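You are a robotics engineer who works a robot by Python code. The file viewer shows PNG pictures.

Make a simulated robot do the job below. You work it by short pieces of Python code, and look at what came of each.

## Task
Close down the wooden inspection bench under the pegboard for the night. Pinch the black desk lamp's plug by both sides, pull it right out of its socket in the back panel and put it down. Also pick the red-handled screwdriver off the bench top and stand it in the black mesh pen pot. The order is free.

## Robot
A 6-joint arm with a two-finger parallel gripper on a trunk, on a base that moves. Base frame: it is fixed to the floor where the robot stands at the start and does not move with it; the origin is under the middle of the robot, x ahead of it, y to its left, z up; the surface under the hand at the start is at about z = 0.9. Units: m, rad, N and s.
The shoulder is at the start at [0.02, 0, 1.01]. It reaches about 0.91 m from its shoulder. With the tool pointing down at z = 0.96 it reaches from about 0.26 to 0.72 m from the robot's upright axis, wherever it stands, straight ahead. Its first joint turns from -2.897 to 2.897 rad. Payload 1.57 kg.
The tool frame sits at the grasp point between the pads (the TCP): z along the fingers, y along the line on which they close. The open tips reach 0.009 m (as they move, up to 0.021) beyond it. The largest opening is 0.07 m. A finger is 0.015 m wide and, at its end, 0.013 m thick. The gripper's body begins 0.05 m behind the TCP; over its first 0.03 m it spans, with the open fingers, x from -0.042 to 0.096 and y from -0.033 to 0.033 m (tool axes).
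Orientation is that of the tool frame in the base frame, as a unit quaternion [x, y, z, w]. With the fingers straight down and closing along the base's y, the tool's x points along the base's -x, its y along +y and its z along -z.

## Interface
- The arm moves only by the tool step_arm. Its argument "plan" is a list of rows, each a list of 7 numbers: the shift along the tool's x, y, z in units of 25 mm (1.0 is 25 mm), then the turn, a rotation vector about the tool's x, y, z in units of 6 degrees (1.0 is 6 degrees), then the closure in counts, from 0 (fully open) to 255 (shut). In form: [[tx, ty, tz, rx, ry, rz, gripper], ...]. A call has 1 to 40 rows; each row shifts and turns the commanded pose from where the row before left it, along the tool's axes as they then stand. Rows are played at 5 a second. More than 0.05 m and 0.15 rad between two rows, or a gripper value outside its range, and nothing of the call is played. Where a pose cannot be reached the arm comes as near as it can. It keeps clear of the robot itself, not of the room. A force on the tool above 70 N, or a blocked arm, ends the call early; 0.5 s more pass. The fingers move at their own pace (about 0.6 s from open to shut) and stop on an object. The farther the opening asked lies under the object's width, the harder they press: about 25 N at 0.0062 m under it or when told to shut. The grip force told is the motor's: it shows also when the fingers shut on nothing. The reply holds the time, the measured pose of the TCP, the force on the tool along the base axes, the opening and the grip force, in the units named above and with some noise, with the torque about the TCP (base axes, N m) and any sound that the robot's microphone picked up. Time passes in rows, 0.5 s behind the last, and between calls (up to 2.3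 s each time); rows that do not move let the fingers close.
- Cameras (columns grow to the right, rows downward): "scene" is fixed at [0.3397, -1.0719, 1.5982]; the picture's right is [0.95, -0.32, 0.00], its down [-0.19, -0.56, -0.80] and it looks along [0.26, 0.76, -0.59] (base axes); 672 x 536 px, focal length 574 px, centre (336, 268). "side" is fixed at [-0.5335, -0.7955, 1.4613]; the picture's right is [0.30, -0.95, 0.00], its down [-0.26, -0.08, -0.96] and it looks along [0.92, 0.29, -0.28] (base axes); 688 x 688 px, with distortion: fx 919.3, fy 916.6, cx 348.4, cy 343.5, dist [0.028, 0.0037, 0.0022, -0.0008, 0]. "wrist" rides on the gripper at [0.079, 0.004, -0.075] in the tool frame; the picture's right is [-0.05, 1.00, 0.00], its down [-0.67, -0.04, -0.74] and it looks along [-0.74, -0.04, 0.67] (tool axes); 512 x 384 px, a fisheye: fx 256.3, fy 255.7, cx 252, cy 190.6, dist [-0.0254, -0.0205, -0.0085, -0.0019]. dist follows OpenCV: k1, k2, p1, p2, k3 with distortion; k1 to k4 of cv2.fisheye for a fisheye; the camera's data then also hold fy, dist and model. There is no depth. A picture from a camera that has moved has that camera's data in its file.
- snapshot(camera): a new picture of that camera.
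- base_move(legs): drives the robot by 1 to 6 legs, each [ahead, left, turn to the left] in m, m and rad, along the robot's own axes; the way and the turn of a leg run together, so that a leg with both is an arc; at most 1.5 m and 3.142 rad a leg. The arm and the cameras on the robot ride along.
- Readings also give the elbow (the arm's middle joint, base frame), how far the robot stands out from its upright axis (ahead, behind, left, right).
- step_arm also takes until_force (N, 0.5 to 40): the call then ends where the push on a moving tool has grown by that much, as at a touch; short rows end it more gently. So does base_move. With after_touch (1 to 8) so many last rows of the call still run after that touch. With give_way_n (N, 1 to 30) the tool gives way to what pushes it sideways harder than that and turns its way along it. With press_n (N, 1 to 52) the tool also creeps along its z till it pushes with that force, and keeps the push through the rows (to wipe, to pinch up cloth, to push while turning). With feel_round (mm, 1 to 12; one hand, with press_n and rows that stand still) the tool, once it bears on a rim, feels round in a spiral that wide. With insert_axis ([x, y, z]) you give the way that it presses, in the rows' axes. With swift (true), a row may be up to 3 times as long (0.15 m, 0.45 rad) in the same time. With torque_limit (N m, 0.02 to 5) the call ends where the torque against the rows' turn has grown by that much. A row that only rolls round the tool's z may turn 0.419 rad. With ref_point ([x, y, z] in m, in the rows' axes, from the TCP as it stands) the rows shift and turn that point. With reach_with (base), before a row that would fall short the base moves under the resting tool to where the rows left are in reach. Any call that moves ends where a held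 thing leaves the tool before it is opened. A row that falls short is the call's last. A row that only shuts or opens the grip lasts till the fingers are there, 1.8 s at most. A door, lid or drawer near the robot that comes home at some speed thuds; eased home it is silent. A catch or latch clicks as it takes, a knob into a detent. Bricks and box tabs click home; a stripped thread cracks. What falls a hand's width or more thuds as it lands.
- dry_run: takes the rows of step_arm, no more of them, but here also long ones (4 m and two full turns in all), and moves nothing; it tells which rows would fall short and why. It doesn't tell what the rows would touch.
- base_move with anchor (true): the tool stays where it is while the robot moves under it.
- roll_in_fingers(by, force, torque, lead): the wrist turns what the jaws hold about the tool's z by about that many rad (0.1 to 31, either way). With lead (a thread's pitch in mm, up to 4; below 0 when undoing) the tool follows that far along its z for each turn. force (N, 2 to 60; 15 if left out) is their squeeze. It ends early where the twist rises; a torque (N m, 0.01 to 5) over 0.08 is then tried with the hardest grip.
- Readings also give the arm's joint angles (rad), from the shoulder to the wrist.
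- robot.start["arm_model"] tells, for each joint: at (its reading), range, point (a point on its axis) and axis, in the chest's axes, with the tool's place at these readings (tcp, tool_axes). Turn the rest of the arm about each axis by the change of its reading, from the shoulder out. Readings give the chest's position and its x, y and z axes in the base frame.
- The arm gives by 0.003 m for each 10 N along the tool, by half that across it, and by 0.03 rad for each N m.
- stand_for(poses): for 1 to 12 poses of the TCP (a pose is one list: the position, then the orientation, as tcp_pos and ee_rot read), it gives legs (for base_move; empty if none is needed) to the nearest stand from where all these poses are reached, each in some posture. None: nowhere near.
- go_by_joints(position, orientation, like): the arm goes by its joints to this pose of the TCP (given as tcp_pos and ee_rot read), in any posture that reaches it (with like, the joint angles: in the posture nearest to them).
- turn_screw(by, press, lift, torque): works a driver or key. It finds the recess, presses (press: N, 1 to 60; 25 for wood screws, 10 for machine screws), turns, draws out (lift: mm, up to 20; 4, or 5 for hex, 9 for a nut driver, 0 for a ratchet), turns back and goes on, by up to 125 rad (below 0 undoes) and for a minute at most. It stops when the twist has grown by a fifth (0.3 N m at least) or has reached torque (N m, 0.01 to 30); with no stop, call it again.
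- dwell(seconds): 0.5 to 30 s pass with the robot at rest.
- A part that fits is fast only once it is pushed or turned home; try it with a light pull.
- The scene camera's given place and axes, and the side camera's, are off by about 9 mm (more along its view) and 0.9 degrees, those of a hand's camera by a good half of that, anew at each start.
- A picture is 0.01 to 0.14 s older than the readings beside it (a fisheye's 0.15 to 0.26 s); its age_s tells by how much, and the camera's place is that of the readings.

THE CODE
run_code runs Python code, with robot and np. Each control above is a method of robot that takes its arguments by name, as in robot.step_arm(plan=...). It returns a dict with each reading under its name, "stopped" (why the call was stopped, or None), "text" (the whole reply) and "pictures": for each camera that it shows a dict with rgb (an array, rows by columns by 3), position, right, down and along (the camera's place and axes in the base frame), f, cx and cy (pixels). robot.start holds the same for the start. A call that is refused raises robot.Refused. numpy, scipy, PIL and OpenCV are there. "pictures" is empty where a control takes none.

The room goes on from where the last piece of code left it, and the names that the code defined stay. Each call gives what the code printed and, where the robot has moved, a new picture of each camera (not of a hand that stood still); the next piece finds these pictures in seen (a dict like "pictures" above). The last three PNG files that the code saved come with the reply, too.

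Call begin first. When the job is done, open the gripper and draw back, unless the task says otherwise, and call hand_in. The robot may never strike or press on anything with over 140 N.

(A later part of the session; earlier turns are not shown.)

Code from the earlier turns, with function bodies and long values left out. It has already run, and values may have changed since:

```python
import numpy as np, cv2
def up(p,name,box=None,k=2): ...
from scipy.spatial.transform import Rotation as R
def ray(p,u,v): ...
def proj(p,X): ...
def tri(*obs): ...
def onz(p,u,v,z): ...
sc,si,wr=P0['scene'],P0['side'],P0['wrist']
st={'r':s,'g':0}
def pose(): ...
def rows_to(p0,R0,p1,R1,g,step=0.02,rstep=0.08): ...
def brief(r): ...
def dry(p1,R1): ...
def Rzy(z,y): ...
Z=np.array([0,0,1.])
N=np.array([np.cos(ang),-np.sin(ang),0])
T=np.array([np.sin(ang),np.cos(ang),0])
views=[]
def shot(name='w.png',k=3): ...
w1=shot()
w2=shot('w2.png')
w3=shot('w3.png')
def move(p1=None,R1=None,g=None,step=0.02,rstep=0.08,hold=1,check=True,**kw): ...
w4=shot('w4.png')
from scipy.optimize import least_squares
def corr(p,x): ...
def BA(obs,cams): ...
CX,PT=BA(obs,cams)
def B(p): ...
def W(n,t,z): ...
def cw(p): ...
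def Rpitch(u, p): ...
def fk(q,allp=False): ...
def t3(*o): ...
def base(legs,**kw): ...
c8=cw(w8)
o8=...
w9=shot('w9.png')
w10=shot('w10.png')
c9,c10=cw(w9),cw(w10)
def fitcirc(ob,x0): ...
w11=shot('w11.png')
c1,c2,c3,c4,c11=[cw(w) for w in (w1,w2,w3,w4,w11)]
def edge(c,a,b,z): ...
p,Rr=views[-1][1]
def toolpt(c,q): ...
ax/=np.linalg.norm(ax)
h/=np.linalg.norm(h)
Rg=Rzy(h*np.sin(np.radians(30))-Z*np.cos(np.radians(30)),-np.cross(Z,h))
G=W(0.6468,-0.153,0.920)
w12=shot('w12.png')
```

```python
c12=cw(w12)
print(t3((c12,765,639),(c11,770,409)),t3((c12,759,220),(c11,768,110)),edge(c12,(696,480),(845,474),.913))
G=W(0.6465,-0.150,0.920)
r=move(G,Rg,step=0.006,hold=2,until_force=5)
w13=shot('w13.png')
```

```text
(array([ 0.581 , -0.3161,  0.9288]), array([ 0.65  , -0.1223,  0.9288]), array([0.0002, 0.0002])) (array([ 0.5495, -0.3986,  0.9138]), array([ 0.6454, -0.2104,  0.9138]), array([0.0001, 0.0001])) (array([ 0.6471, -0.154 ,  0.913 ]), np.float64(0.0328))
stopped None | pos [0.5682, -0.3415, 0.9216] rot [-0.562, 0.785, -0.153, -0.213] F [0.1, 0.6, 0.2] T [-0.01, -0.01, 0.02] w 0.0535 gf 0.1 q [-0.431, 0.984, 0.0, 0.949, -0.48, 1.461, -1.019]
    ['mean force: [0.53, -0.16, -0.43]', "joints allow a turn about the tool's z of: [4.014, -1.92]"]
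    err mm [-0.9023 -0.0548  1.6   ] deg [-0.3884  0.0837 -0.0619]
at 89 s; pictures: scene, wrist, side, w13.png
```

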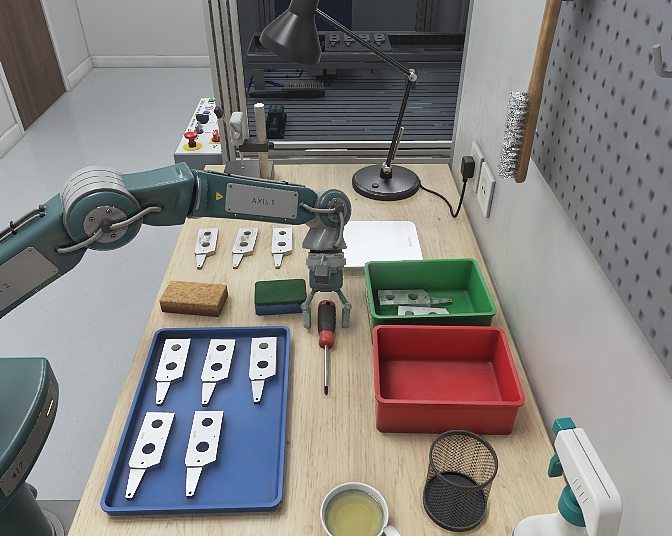

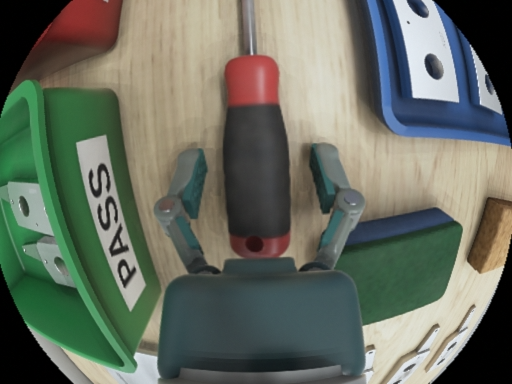

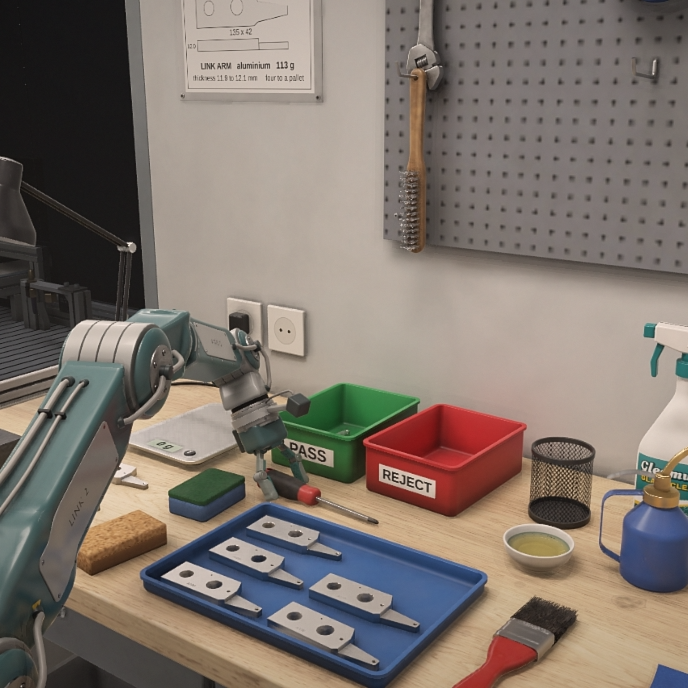

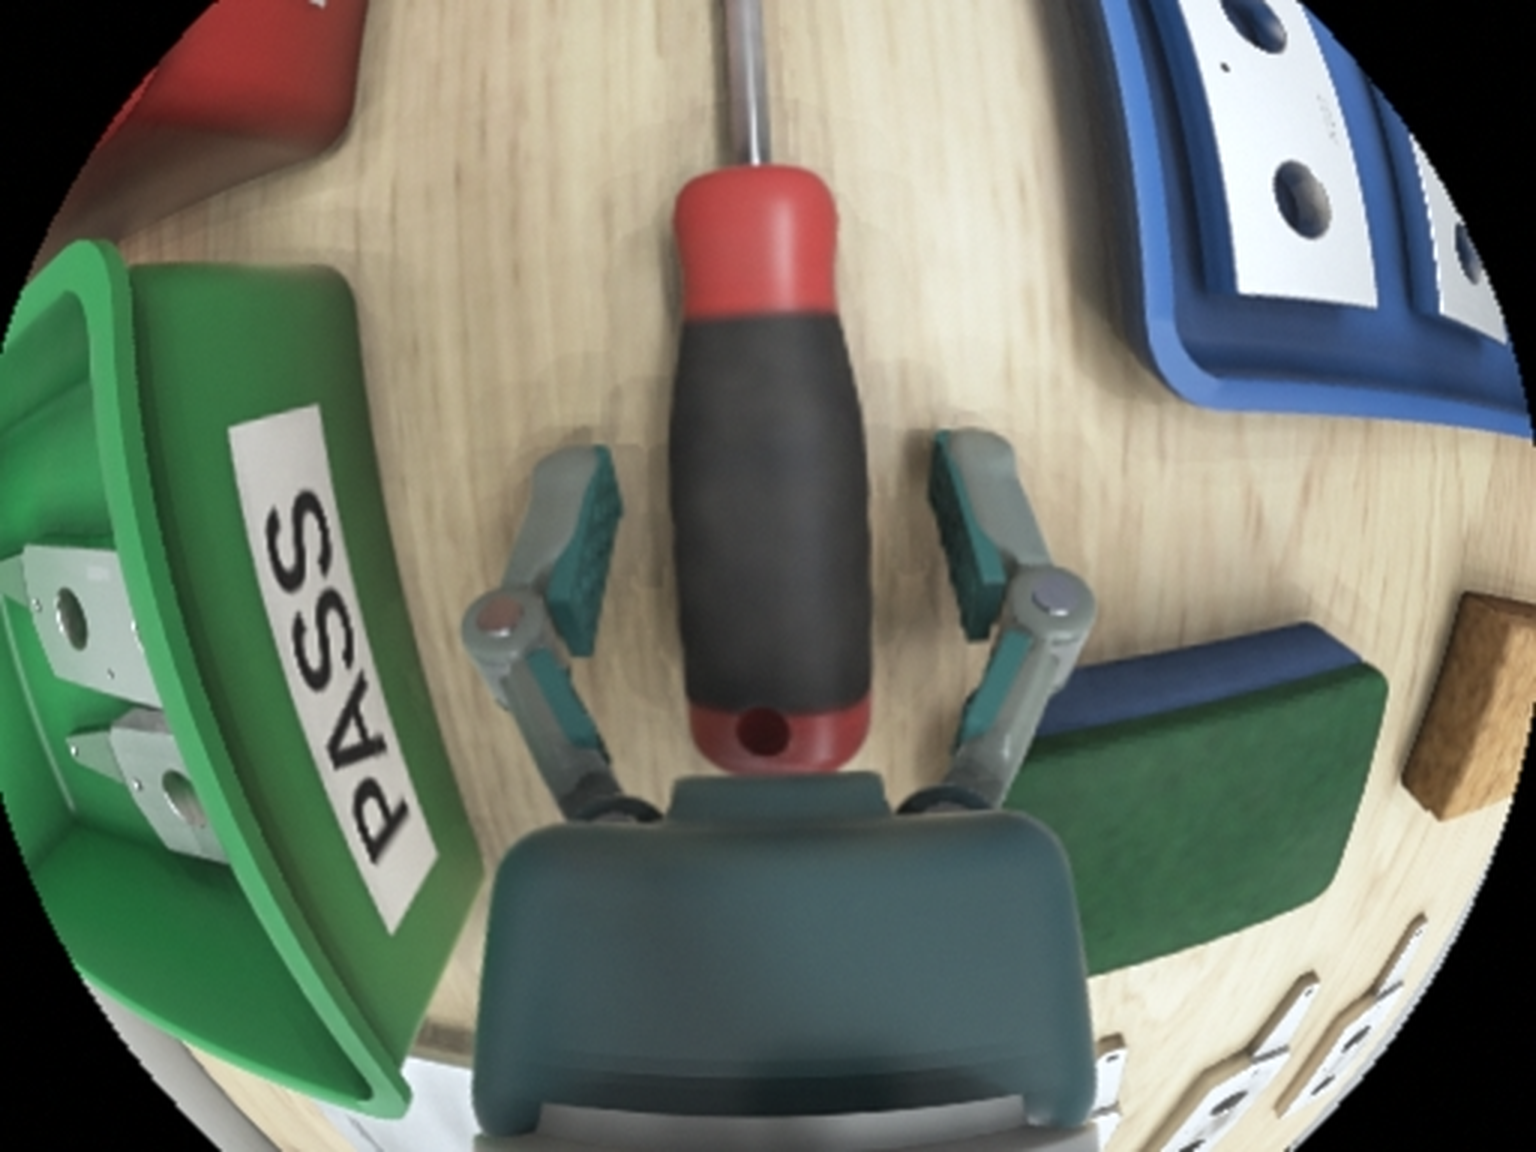

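```python
def grip(g,n=4):
    st['g']=g;r=robot.step_arm(plan=[[0,0,0,0,0,0,g]]*n);st['r']=r;brief(r);return r
r=robot.step_arm(plan=[[0,0,0,0,0,0,g] for g in (90,115,130,145,170,255,255,255)]);st['r']=r;st['g']=255;brief(r)
pg,Rg_m=pose()
tip_tool=Rg_m.inv().apply(W(0.6445,-0.312,0.9025)-pg);butt_tool=Rg_m.inv().apply(W(0.648,-0.104,0.915)-pg);print(tip_tool,butt_tool)
r=move(pg+Z*0.03,None,step=0.006,hold=3)
w14=shot('w14.png')
```

```text
stopped None | pos [0.5678, -0.3417, 0.9221] rot [-0.563, 0.784, -0.153, -0.214] F [1.0, -0.1, 1.9] T [-0.06, 0.0, 0.03] w 0.0334 gf 23.0 q [-0.431, 0.983, 0.0, 0.949, -0.482, 1.464, -1.021]
    ['mean force: [0.3, 0.0, 1.41]', "joints allow a turn about the tool's z of: [4.014, -1.92]"]
[ 0.1291 -0.0013  0.0988] [-0.0438 -0.0021 -0.0176]
stopped None | pos [0.5678, -0.342, 0.9505] rot [-0.563, 0.784, -0.152, -0.212] F [0.5, -0.1, -0.3] T [0.05, 0.01, 0.0] w 0.0334 gf 23.5 q [-0.429, 0.953, 0.0, 0.922, -0.476, 1.513, -1.047]
    ['mean force: [0.09, -0.12, -0.66]', "joints allow a turn about the tool's z of: [4.014, -1.92]"]
    err mm [ 0.  -0.3 -1.6] deg [ 0.2188 -0.1151  0.0105]
at 94 s; pictures: scene, wrist, side, w14.png
```

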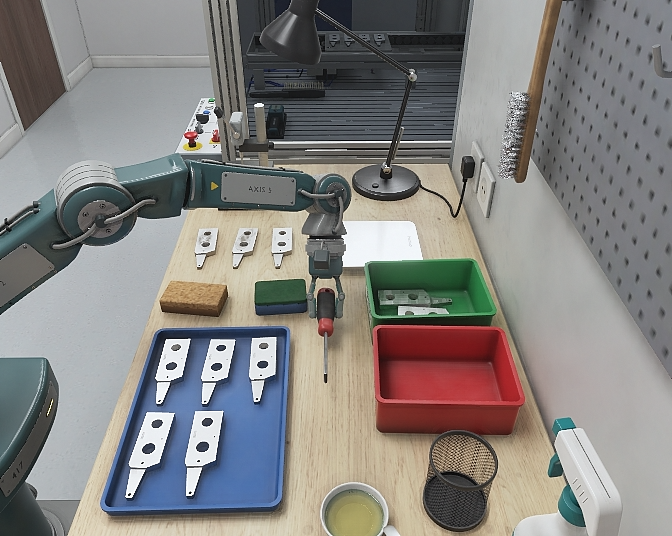

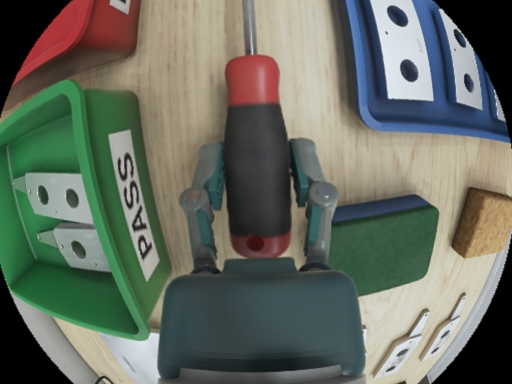

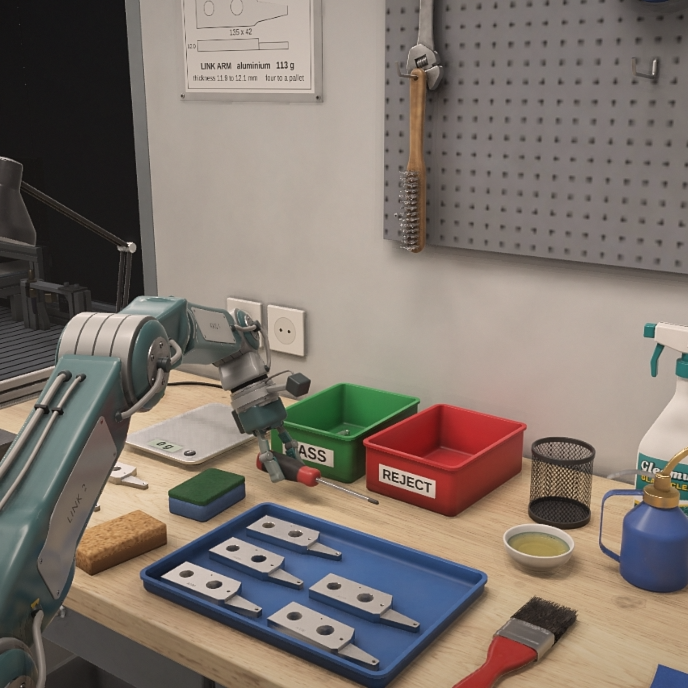

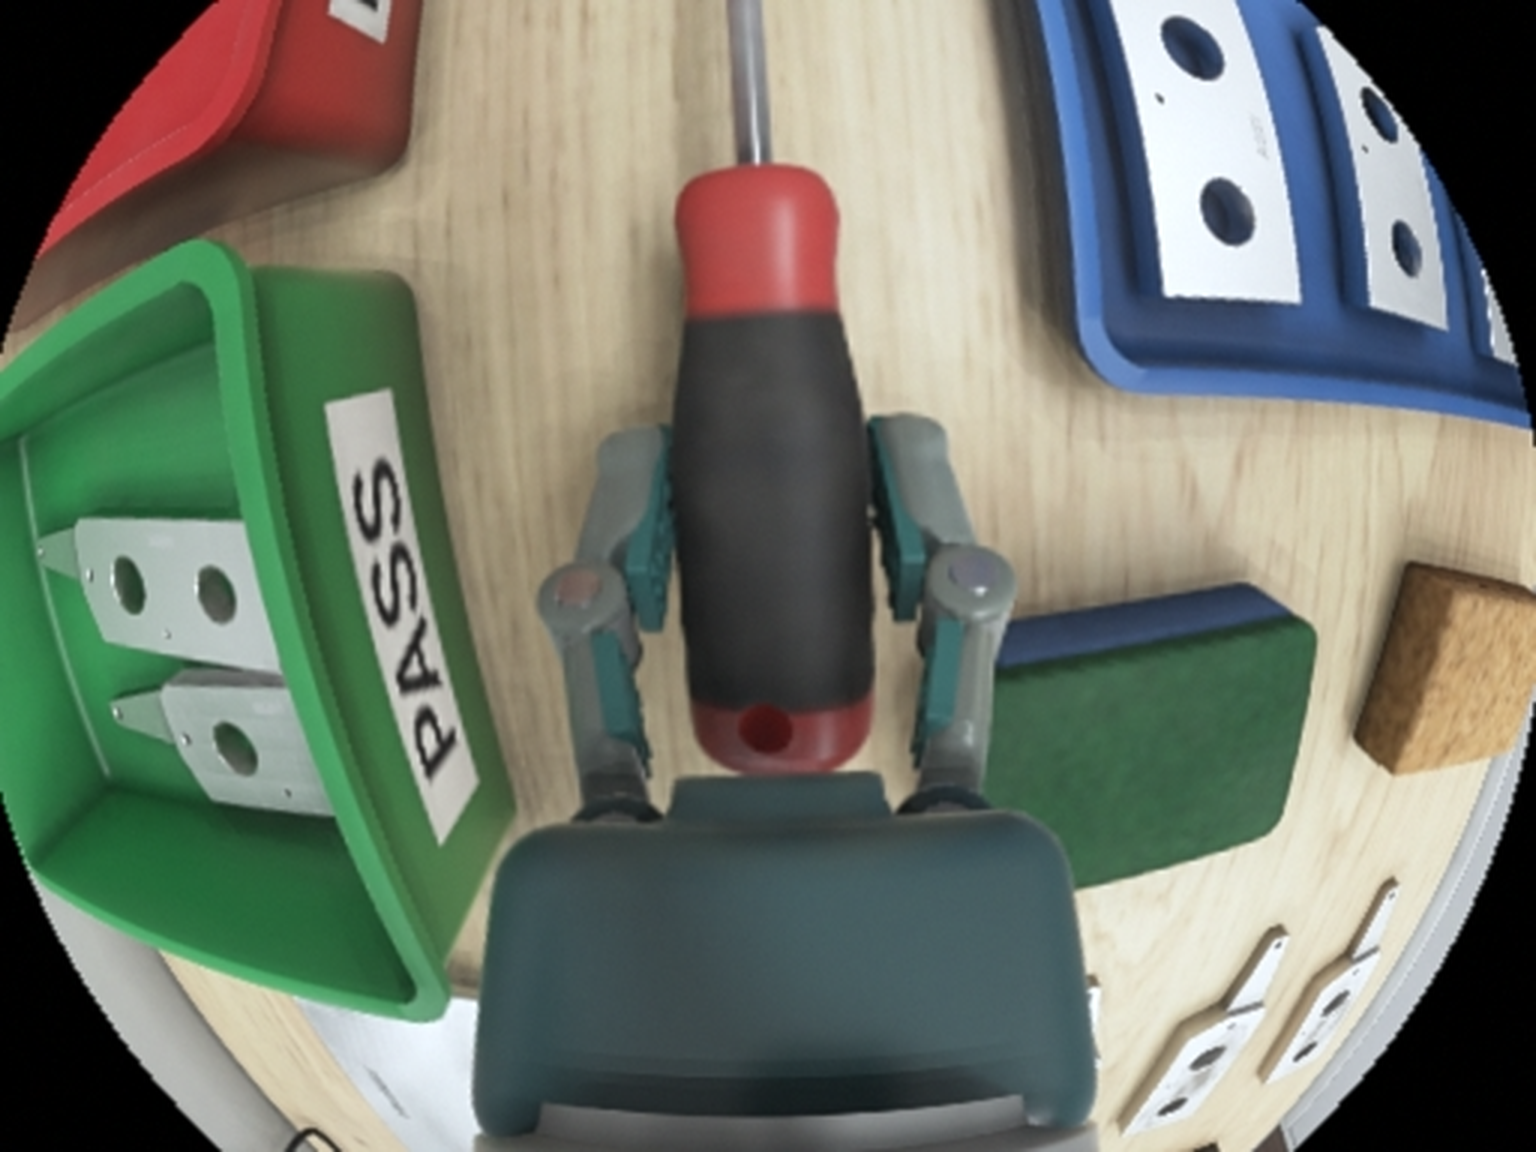

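```python
a_tool=(tip_tool-butt_tool);a_tool/=np.linalg.norm(a_tool);p_v=np.degrees(np.arctan2(a_tool[2],a_tool[0]));print(p_v)
def Rlean(th): return R.from_rotvec(-N*np.radians(th))*Rpitch(N,p_v)
print(B(Rlean(20).apply(-a_tool)))
r=move(W(0.62,-0.20,1.16),None,step=0.015)
r=move(W(0.62,-0.32,1.21),Rpitch(N,60),step=0.015,rstep=0.06)
r=move(W(0.70,-0.42,1.20),Rlean(10),step=0.015,rstep=0.06)
print(B(pose()[0]+pose()[1].apply(tip_tool)))
```

```text
33.930287415627966
[0.     0.3386 0.9409]
stopped None | pos [0.5286, -0.3793, 1.1564] rot [-0.563, 0.784, -0.152, -0.212] F [0.0, 0.4, -0.7] T [0.02, -0.04, -0.02] w 0.0334 gf 23.7 q [-0.375, 0.75, 0.0, 0.71, -0.508, 1.854, -1.292]
    ["joints allow a turn about the tool's z of: [4.189, -1.571]"]
    err mm [ 0.0828  1.58   -3.6   ] deg [0. 0. 0.]
stopped None | pos [0.4913, -0.4976, 1.2145] rot [0.149, 0.954, -0.041, 0.256] F [-0.1, 0.4, -0.5] T [-0.01, -0.01, 0.01] w 0.0334 gf 23.2 q [-0.023, 0.26, 0.0, 1.328, -0.01, 1.026, 0.016]
    ["joints allow a turn about the tool's z of: [2.967, -2.967]"]
    err mm [-0.3344 -2.5287  4.5   ] deg [-0.1241 -0.0226  0.1162]
stopped None | pos [0.5366, -0.6127, 1.1986] rot [0.098, 0.874, -0.149, 0.451] F [-0.8, 0.3, -0.9] T [0.0, 0.03, -0.02] w 0.0334 gf 23.4 q [0.131, 0.325, 0.0, 1.45, 0.049, 0.377, -0.264]
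    ["joints allow a turn about the tool's z of: [3.316, -2.618]"]
    err mm [-0.4263  2.1193 -1.4   ] deg [ 0.0482 -0.1218 -0.1791]
[ 0.709  -0.4474  1.039 ]
at 107 s; pictures: scene, wrist, side
```

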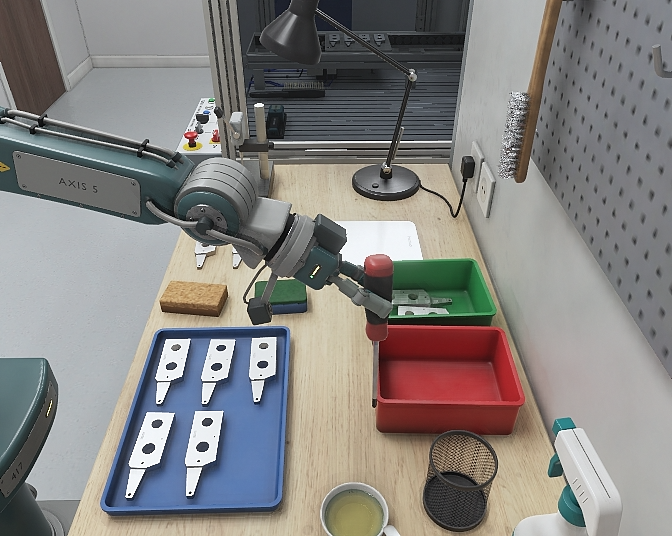

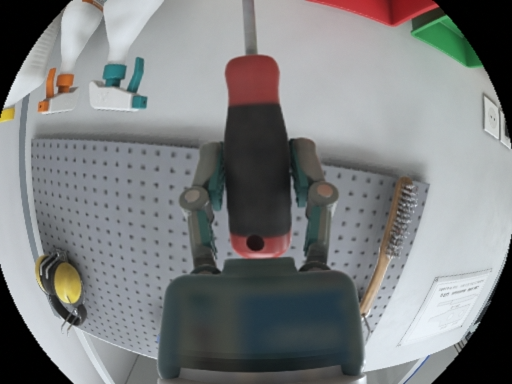

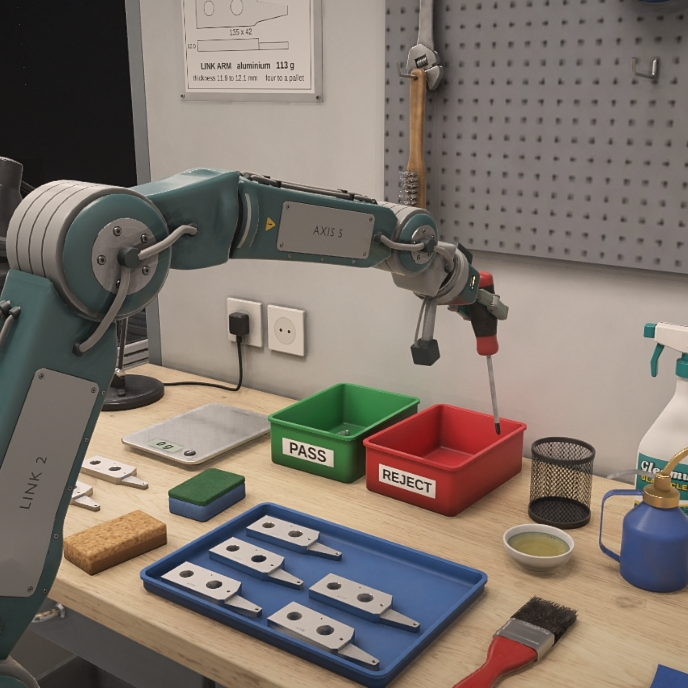

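```python
def ik(p,Rr,q0,chest=None):
    r=st['r'];cp=np.array(r['chest position']) if chest is None else chest[0];ca=np.array(r['chest axes']).T if chest is None else chest[1]
    pc=ca.T@(p-cp);Rc=R.from_matrix(ca.T@Rr.as_matrix());idx=[0,1,3,4,5,6]
    def res(x):
        q=np.zeros(7);q[idx]=x;a,b=fk(q);return np.r_[a-pc,0.3*(b*Rc.inv()).as_rotvec()]
    so=least_squares(res,np.array(q0)[idx]);q=np.zeros(7);q[idx]=so.x;return q,np.linalg.norm(so.fun)
csc,csi=corr(sc,CX[0]),corr(si,CX[1])
X,e=tri((csc,374.5,406),(csi,498.5,434));print('tip seen',B(X),e)
POT=W(0.8135,-0.493,0)
def tippose(s,z,th,dn=0):
    Rr=Rlean(th);return POT+T*s+N*dn+Z*z-Rr.apply(tip_tool),Rr
q=st['r']['joint angles']
for a in [(-0.01,1.02,18),(-0.015,0.98,18),(-0.025,0.93,20),(-0.029,0.903,20),(-0.029,0.903,29)]:
    q,e=ik(*tippose(*a),q);print(a,q,round(e,5))
r=move(*tippose(-0.01,1.02,18),step=0.012,rstep=0.05,hold=2)
print(B(pose()[0]+pose()[1].apply(tip_tool)))
def both(b1=(380,330,560,536),b2=(480,300,660,560),k=5):
    a=robot.snapshot(camera='scene')['pictures']['scene'];b=robot.snapshot(camera='side')['pictures']['side']
    up(a,'sa.png',b1,k);up(b,'sb.png',b2,k);return a,b
both();
```

```text
tip seen [ 0.7046 -0.449   1.0376] [0.0013 0.0013]
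(-0.01, 1.02, 18) [ 0.1377  0.6822  0.      0.9712 -0.1076  0.4795 -0.2456] 0.0
(-0.015, 0.98, 18) [ 0.1456  0.6897  0.      1.0696 -0.1177  0.3734 -0.2358] 0.0
(-0.025, 0.93, 20) [ 0.1474  0.7174  0.      1.1705 -0.2503  0.2428 -0.1324] 0.0
(-0.029, 0.903, 20) [ 0.1537  0.7409  0.      1.2062 -0.3002  0.1842 -0.0835] 0.0
(-0.029, 0.903, 29) [ 0.0921  0.742   0.      1.2555 -1.1157  0.2083  0.6248] 0.0
stopped None | pos [0.6244, -0.6758, 1.174] rot [0.063, 0.874, -0.209, 0.435] F [0.6, -1.2, -1.1] T [0.03, 0.0, 0.02] w 0.0334 gf 23.3 q [0.136, 0.672, 0.0, 0.981, -0.115, 0.483, -0.241]
    ['mean force: [0.08, -0.11, -0.83]', "joints allow a turn about the tool's z of: [3.142, -2.793]"]
    err mm [-1.504   0.9661  0.1021] deg [ 0.01    0.2806 -0.0594]
[ 0.811  -0.5028  1.0201]
at 110 s; pictures: scene, wrist, side, sa.png, sb.png
```

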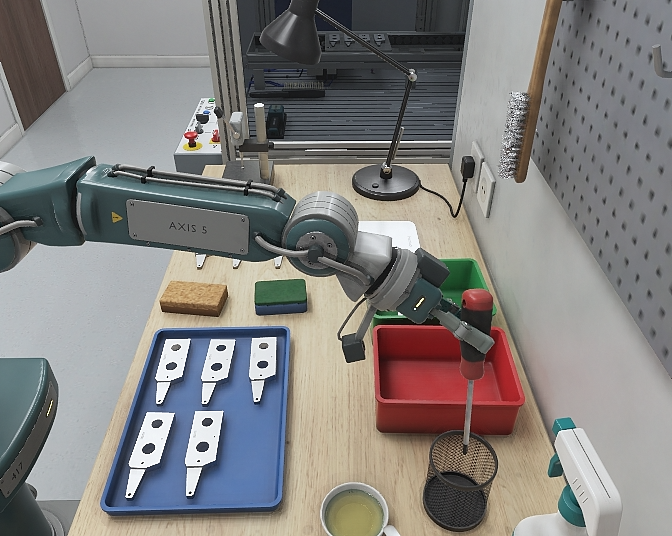

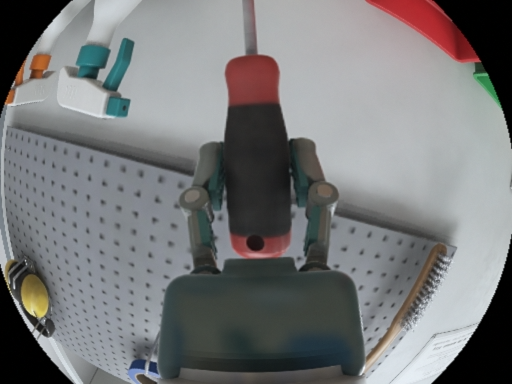

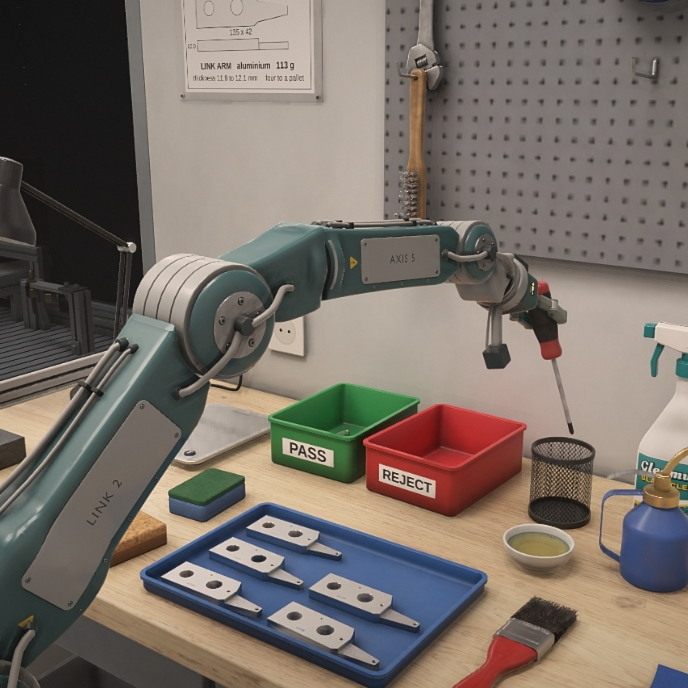

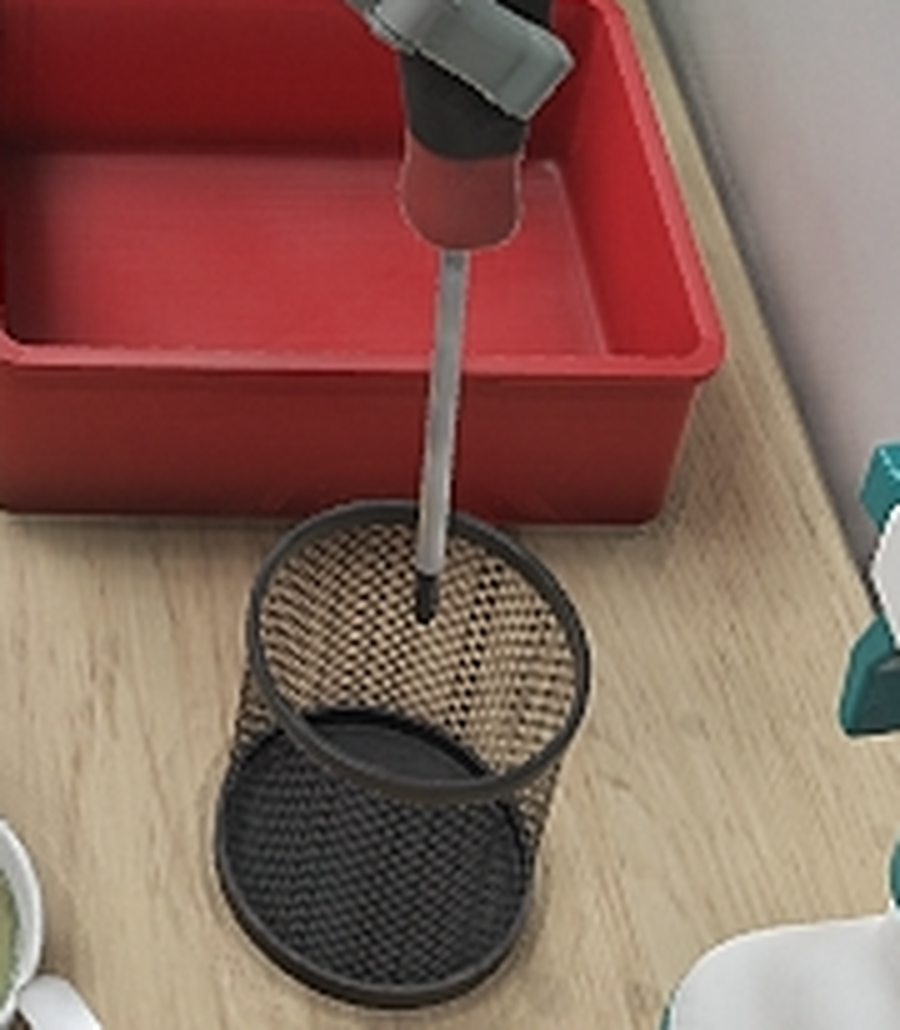

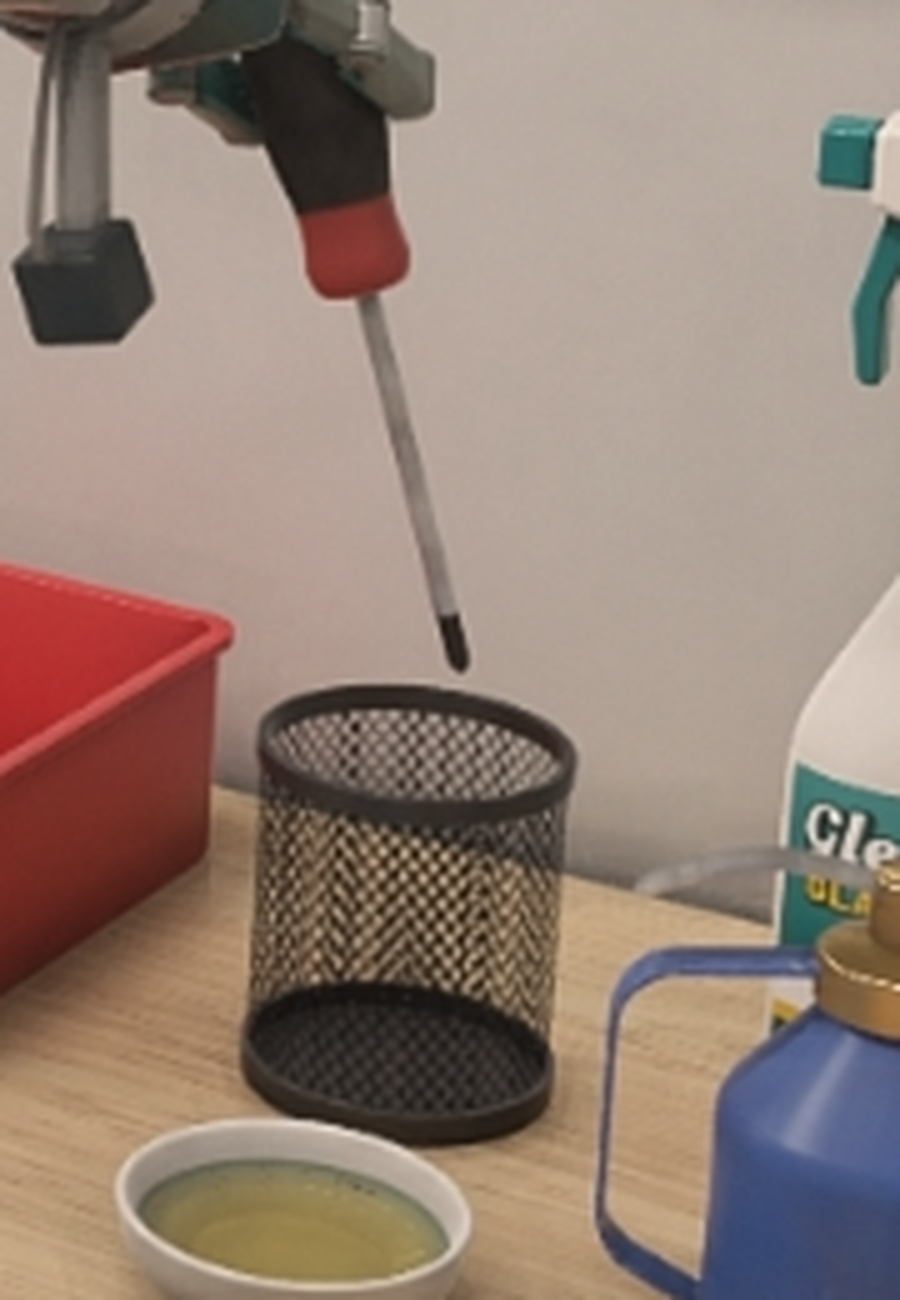

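```python
def rel(a,b): return tri((csc,380+a[0]/5,330+a[1]/5),(csi,480+b[0]/5,300+b[1]/5))
rim,e1=rel((419,645),(418,746));bot,e2=rel((374,860),(398,1066));tp,e3=rel((425,624),(462,674))
print(B(rim),e1,B(bot),e2,B(tp),e3,'tip-rim',B(tp-rim))
r=move(*tippose(-0.015,0.98,18),step=0.008,rstep=0.03,hold=1,until_force=3)
r=move(*tippose(-0.025,0.925,21),step=0.005,rstep=0.02,hold=3,until_force=3)
print(B(pose()[0]+pose()[1].apply(tip_tool)))
both();w15=shot('w15.png')
```

```text
[ 0.8118 -0.492   0.9902] [0.0005 0.0005] [ 0.8127 -0.4916  0.8971] [0.0001 0.0001] [ 0.8075 -0.5041  1.015 ] [0.001 0.001] tip-rim [-0.0043 -0.0121  0.0247]
stopped None | pos [0.6261, -0.6803, 1.1338] rot [0.063, 0.872, -0.211, 0.438] F [0.1, 0.8, -1.8] T [0.0, -0.03, -0.03] w 0.0334 gf 24.0 q [0.145, 0.686, 0.0, 1.073, -0.126, 0.37, -0.229]
    ["joints allow a turn about the tool's z of: [3.142, -2.793]"]
    err mm [ 1.7328  1.224  -0.0979] deg [-0.2593 -0.105  -0.1023]
stopped None | pos [0.6233, -0.6854, 1.0759] rot [0.048, 0.872, -0.227, 0.432] F [0.0, 0.8, -1.9] T [0.02, 0.01, 0.01] w 0.0334 gf 24.1 q [0.147, 0.716, 0.0, 1.185, -0.265, 0.229, -0.133]
    ['mean force: [0.03, -0.1, -0.99]', "joints allow a turn about the tool's z of: [3.142, -2.967]"]
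    err mm [-0.4476 -1.9575 -0.0985] deg [0.2919 0.0579 0.449 ]
[ 0.8138 -0.5192  0.9246]
at 115 s; pictures: scene, wrist, side, sa.png, sb.png, w15.png
```

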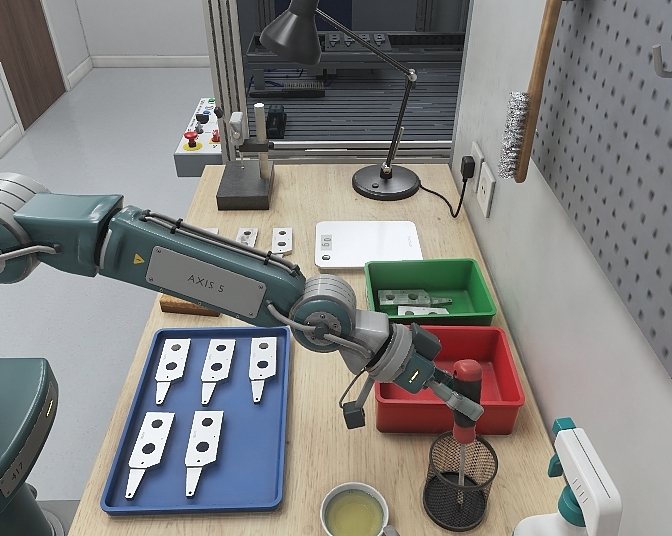

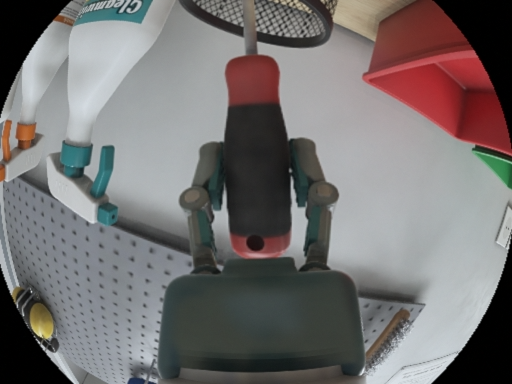

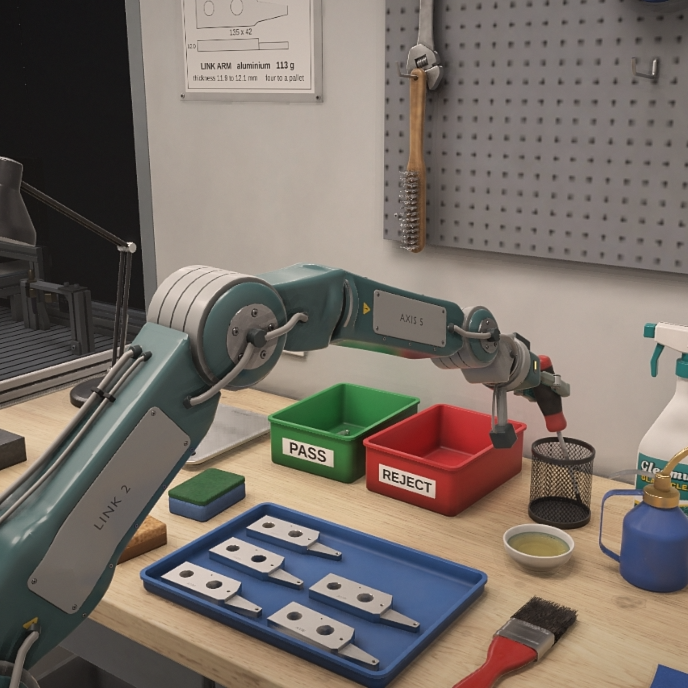

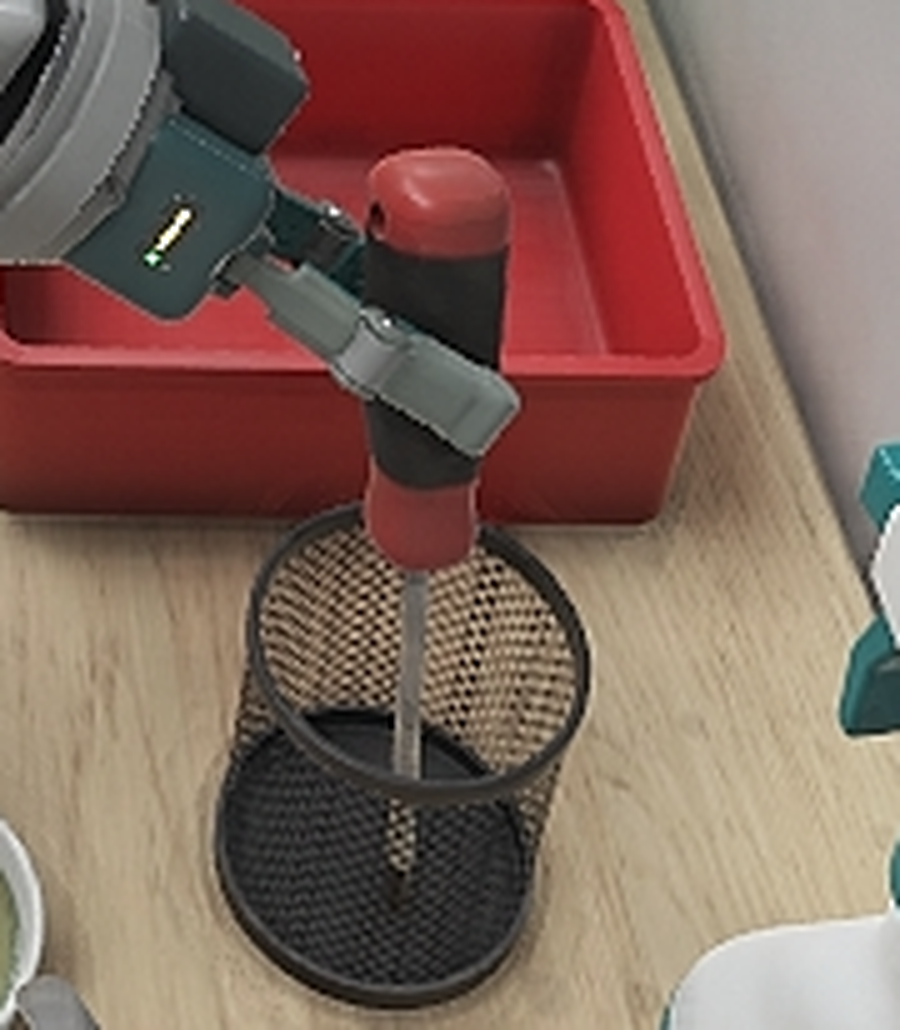

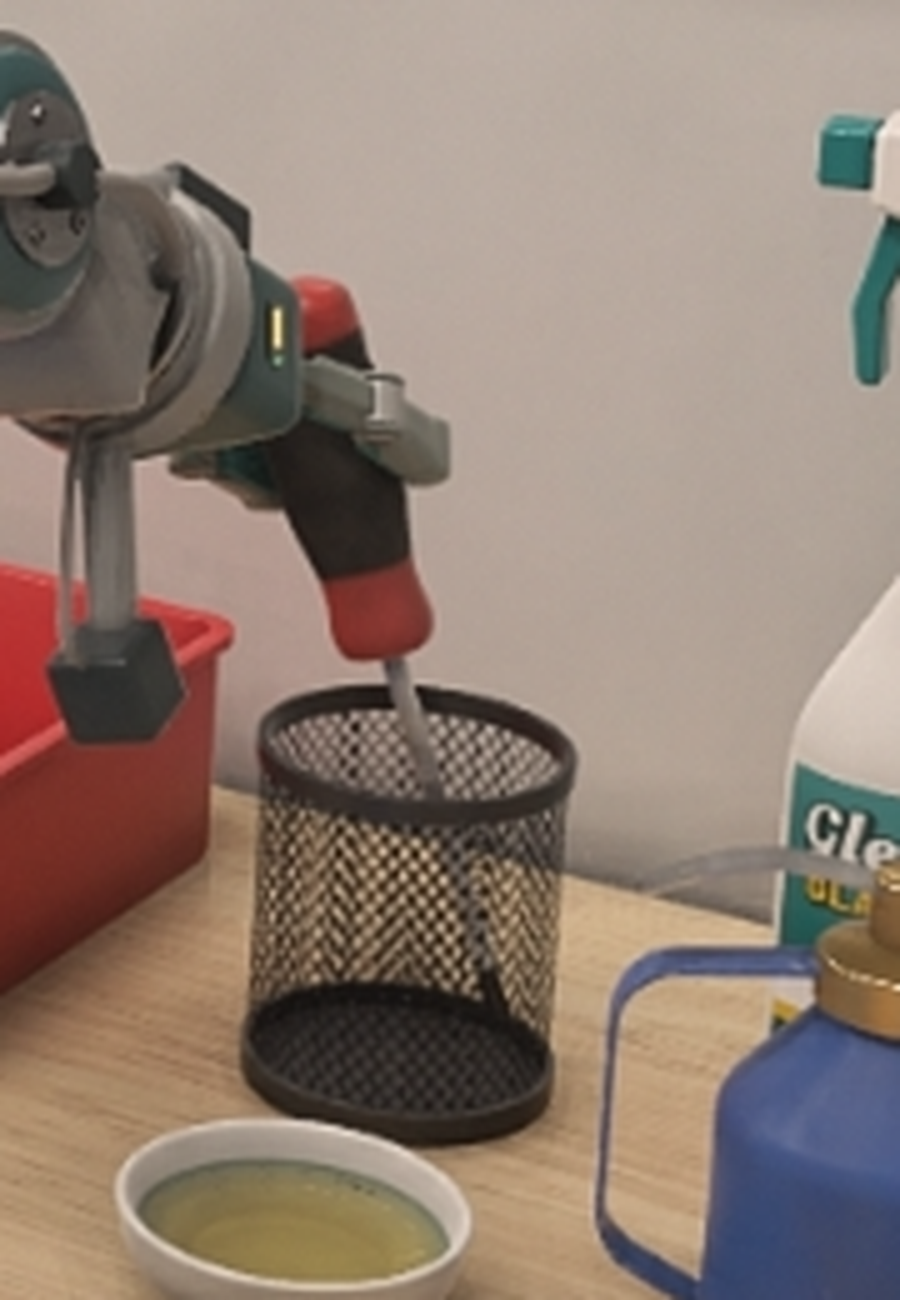

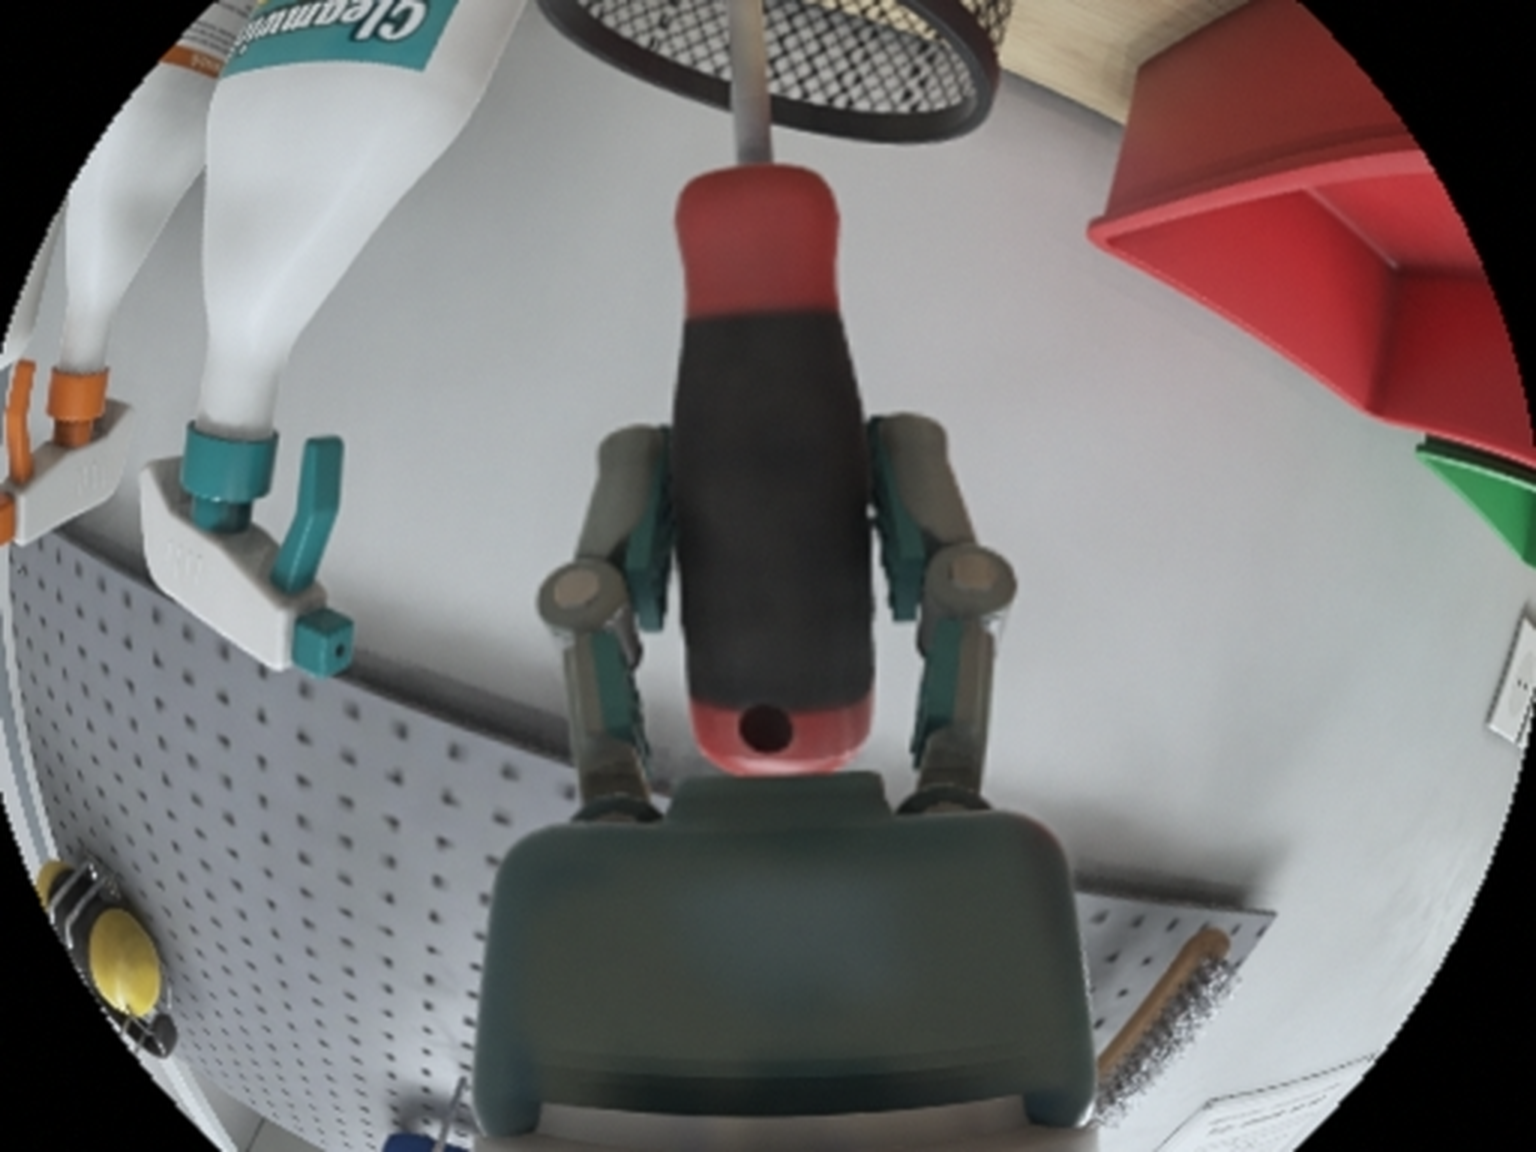

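```python
tp,e=rel((398,912),(500,1020));nk,e2=rel((417,560),(391,650));print(B(tp-bot),e,B(nk-rim),e2)
r=move(*tippose(-0.027,0.912,27,0.001),step=0.002,rstep=0.012,hold=3,until_force=2)
print(B(pose()[0]+pose()[1].apply(tip_tool)))
r=move(pose()[0]-Z*0.016,None,step=0.001,hold=0,until_force=1.5)
print(B(pose()[0]+pose()[1].apply(tip_tool)))
r=robot.dwell(seconds=1);st['r']=r;brief(r)
both();w16=shot('w16.png')
```

```text
[-0.002  -0.0278  0.0222] [0.0002 0.0002] [-0.0028  0.0069  0.0256] [0.0005 0.0005]
stopped None | pos [0.6295, -0.6718, 1.0555] rot [0.028, 0.865, -0.276, 0.419] F [0.0, -0.9, -0.9] T [0.01, -0.04, 0.0] w 0.0334 gf 24.1 q [0.099, 0.73, 0.0, 1.234, -0.888, 0.213, 0.424]
    ['mean force: [-0.06, 0.34, -0.72]', "joints allow a turn about the tool's z of: [2.618, -3.491]"]
    err mm [ 0.6642 -0.8572 -0.4673] deg [ 0.0077 -0.0412 -0.361 ]
[ 0.815  -0.5206  0.9115]
stopped stopped in row 14: the force on the tool changed by as much as was asked; the commanded pose now lies on the row's line, as far along as the tool got | pos [0.6309, -0.6708, 1.0435] rot [0.027, 0.864, -0.276, 0.42] F [1.2, -0.1, -1.1] T [-0.02, 0.04, -0.01] w 0.0319 gf 25.4 q [0.101, 0.742, 0.0, 1.244, -0.993, 0.197, 0.531]
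    ["joints allow a turn about the tool's z of: [2.443, -3.491]", "stopped in row 14: the force on the tool changed by as much as was asked; the commanded pose now lies on the row's line, as far along as the tool got"]
    err mm [1.4 1.  4. ] deg [-0.0828 -0.1155  0.1275]
[ 0.8165 -0.5193  0.8996]
stopped None | pos [0.6309, -0.6708, 1.0436] rot [0.027, 0.864, -0.275, 0.421] F [0.6, 0.1, 0.0] T [0.02, -0.01, -0.01] w 0.0319 gf 24.3 q [0.101, 0.742, 0.0, 1.244, -0.991, 0.195, 0.529]
    ['mean force: [-0.37, -0.2, -0.68]']
at 124 s; pictures: scene, wrist, side, sa.png, sb.png, w16.png
```

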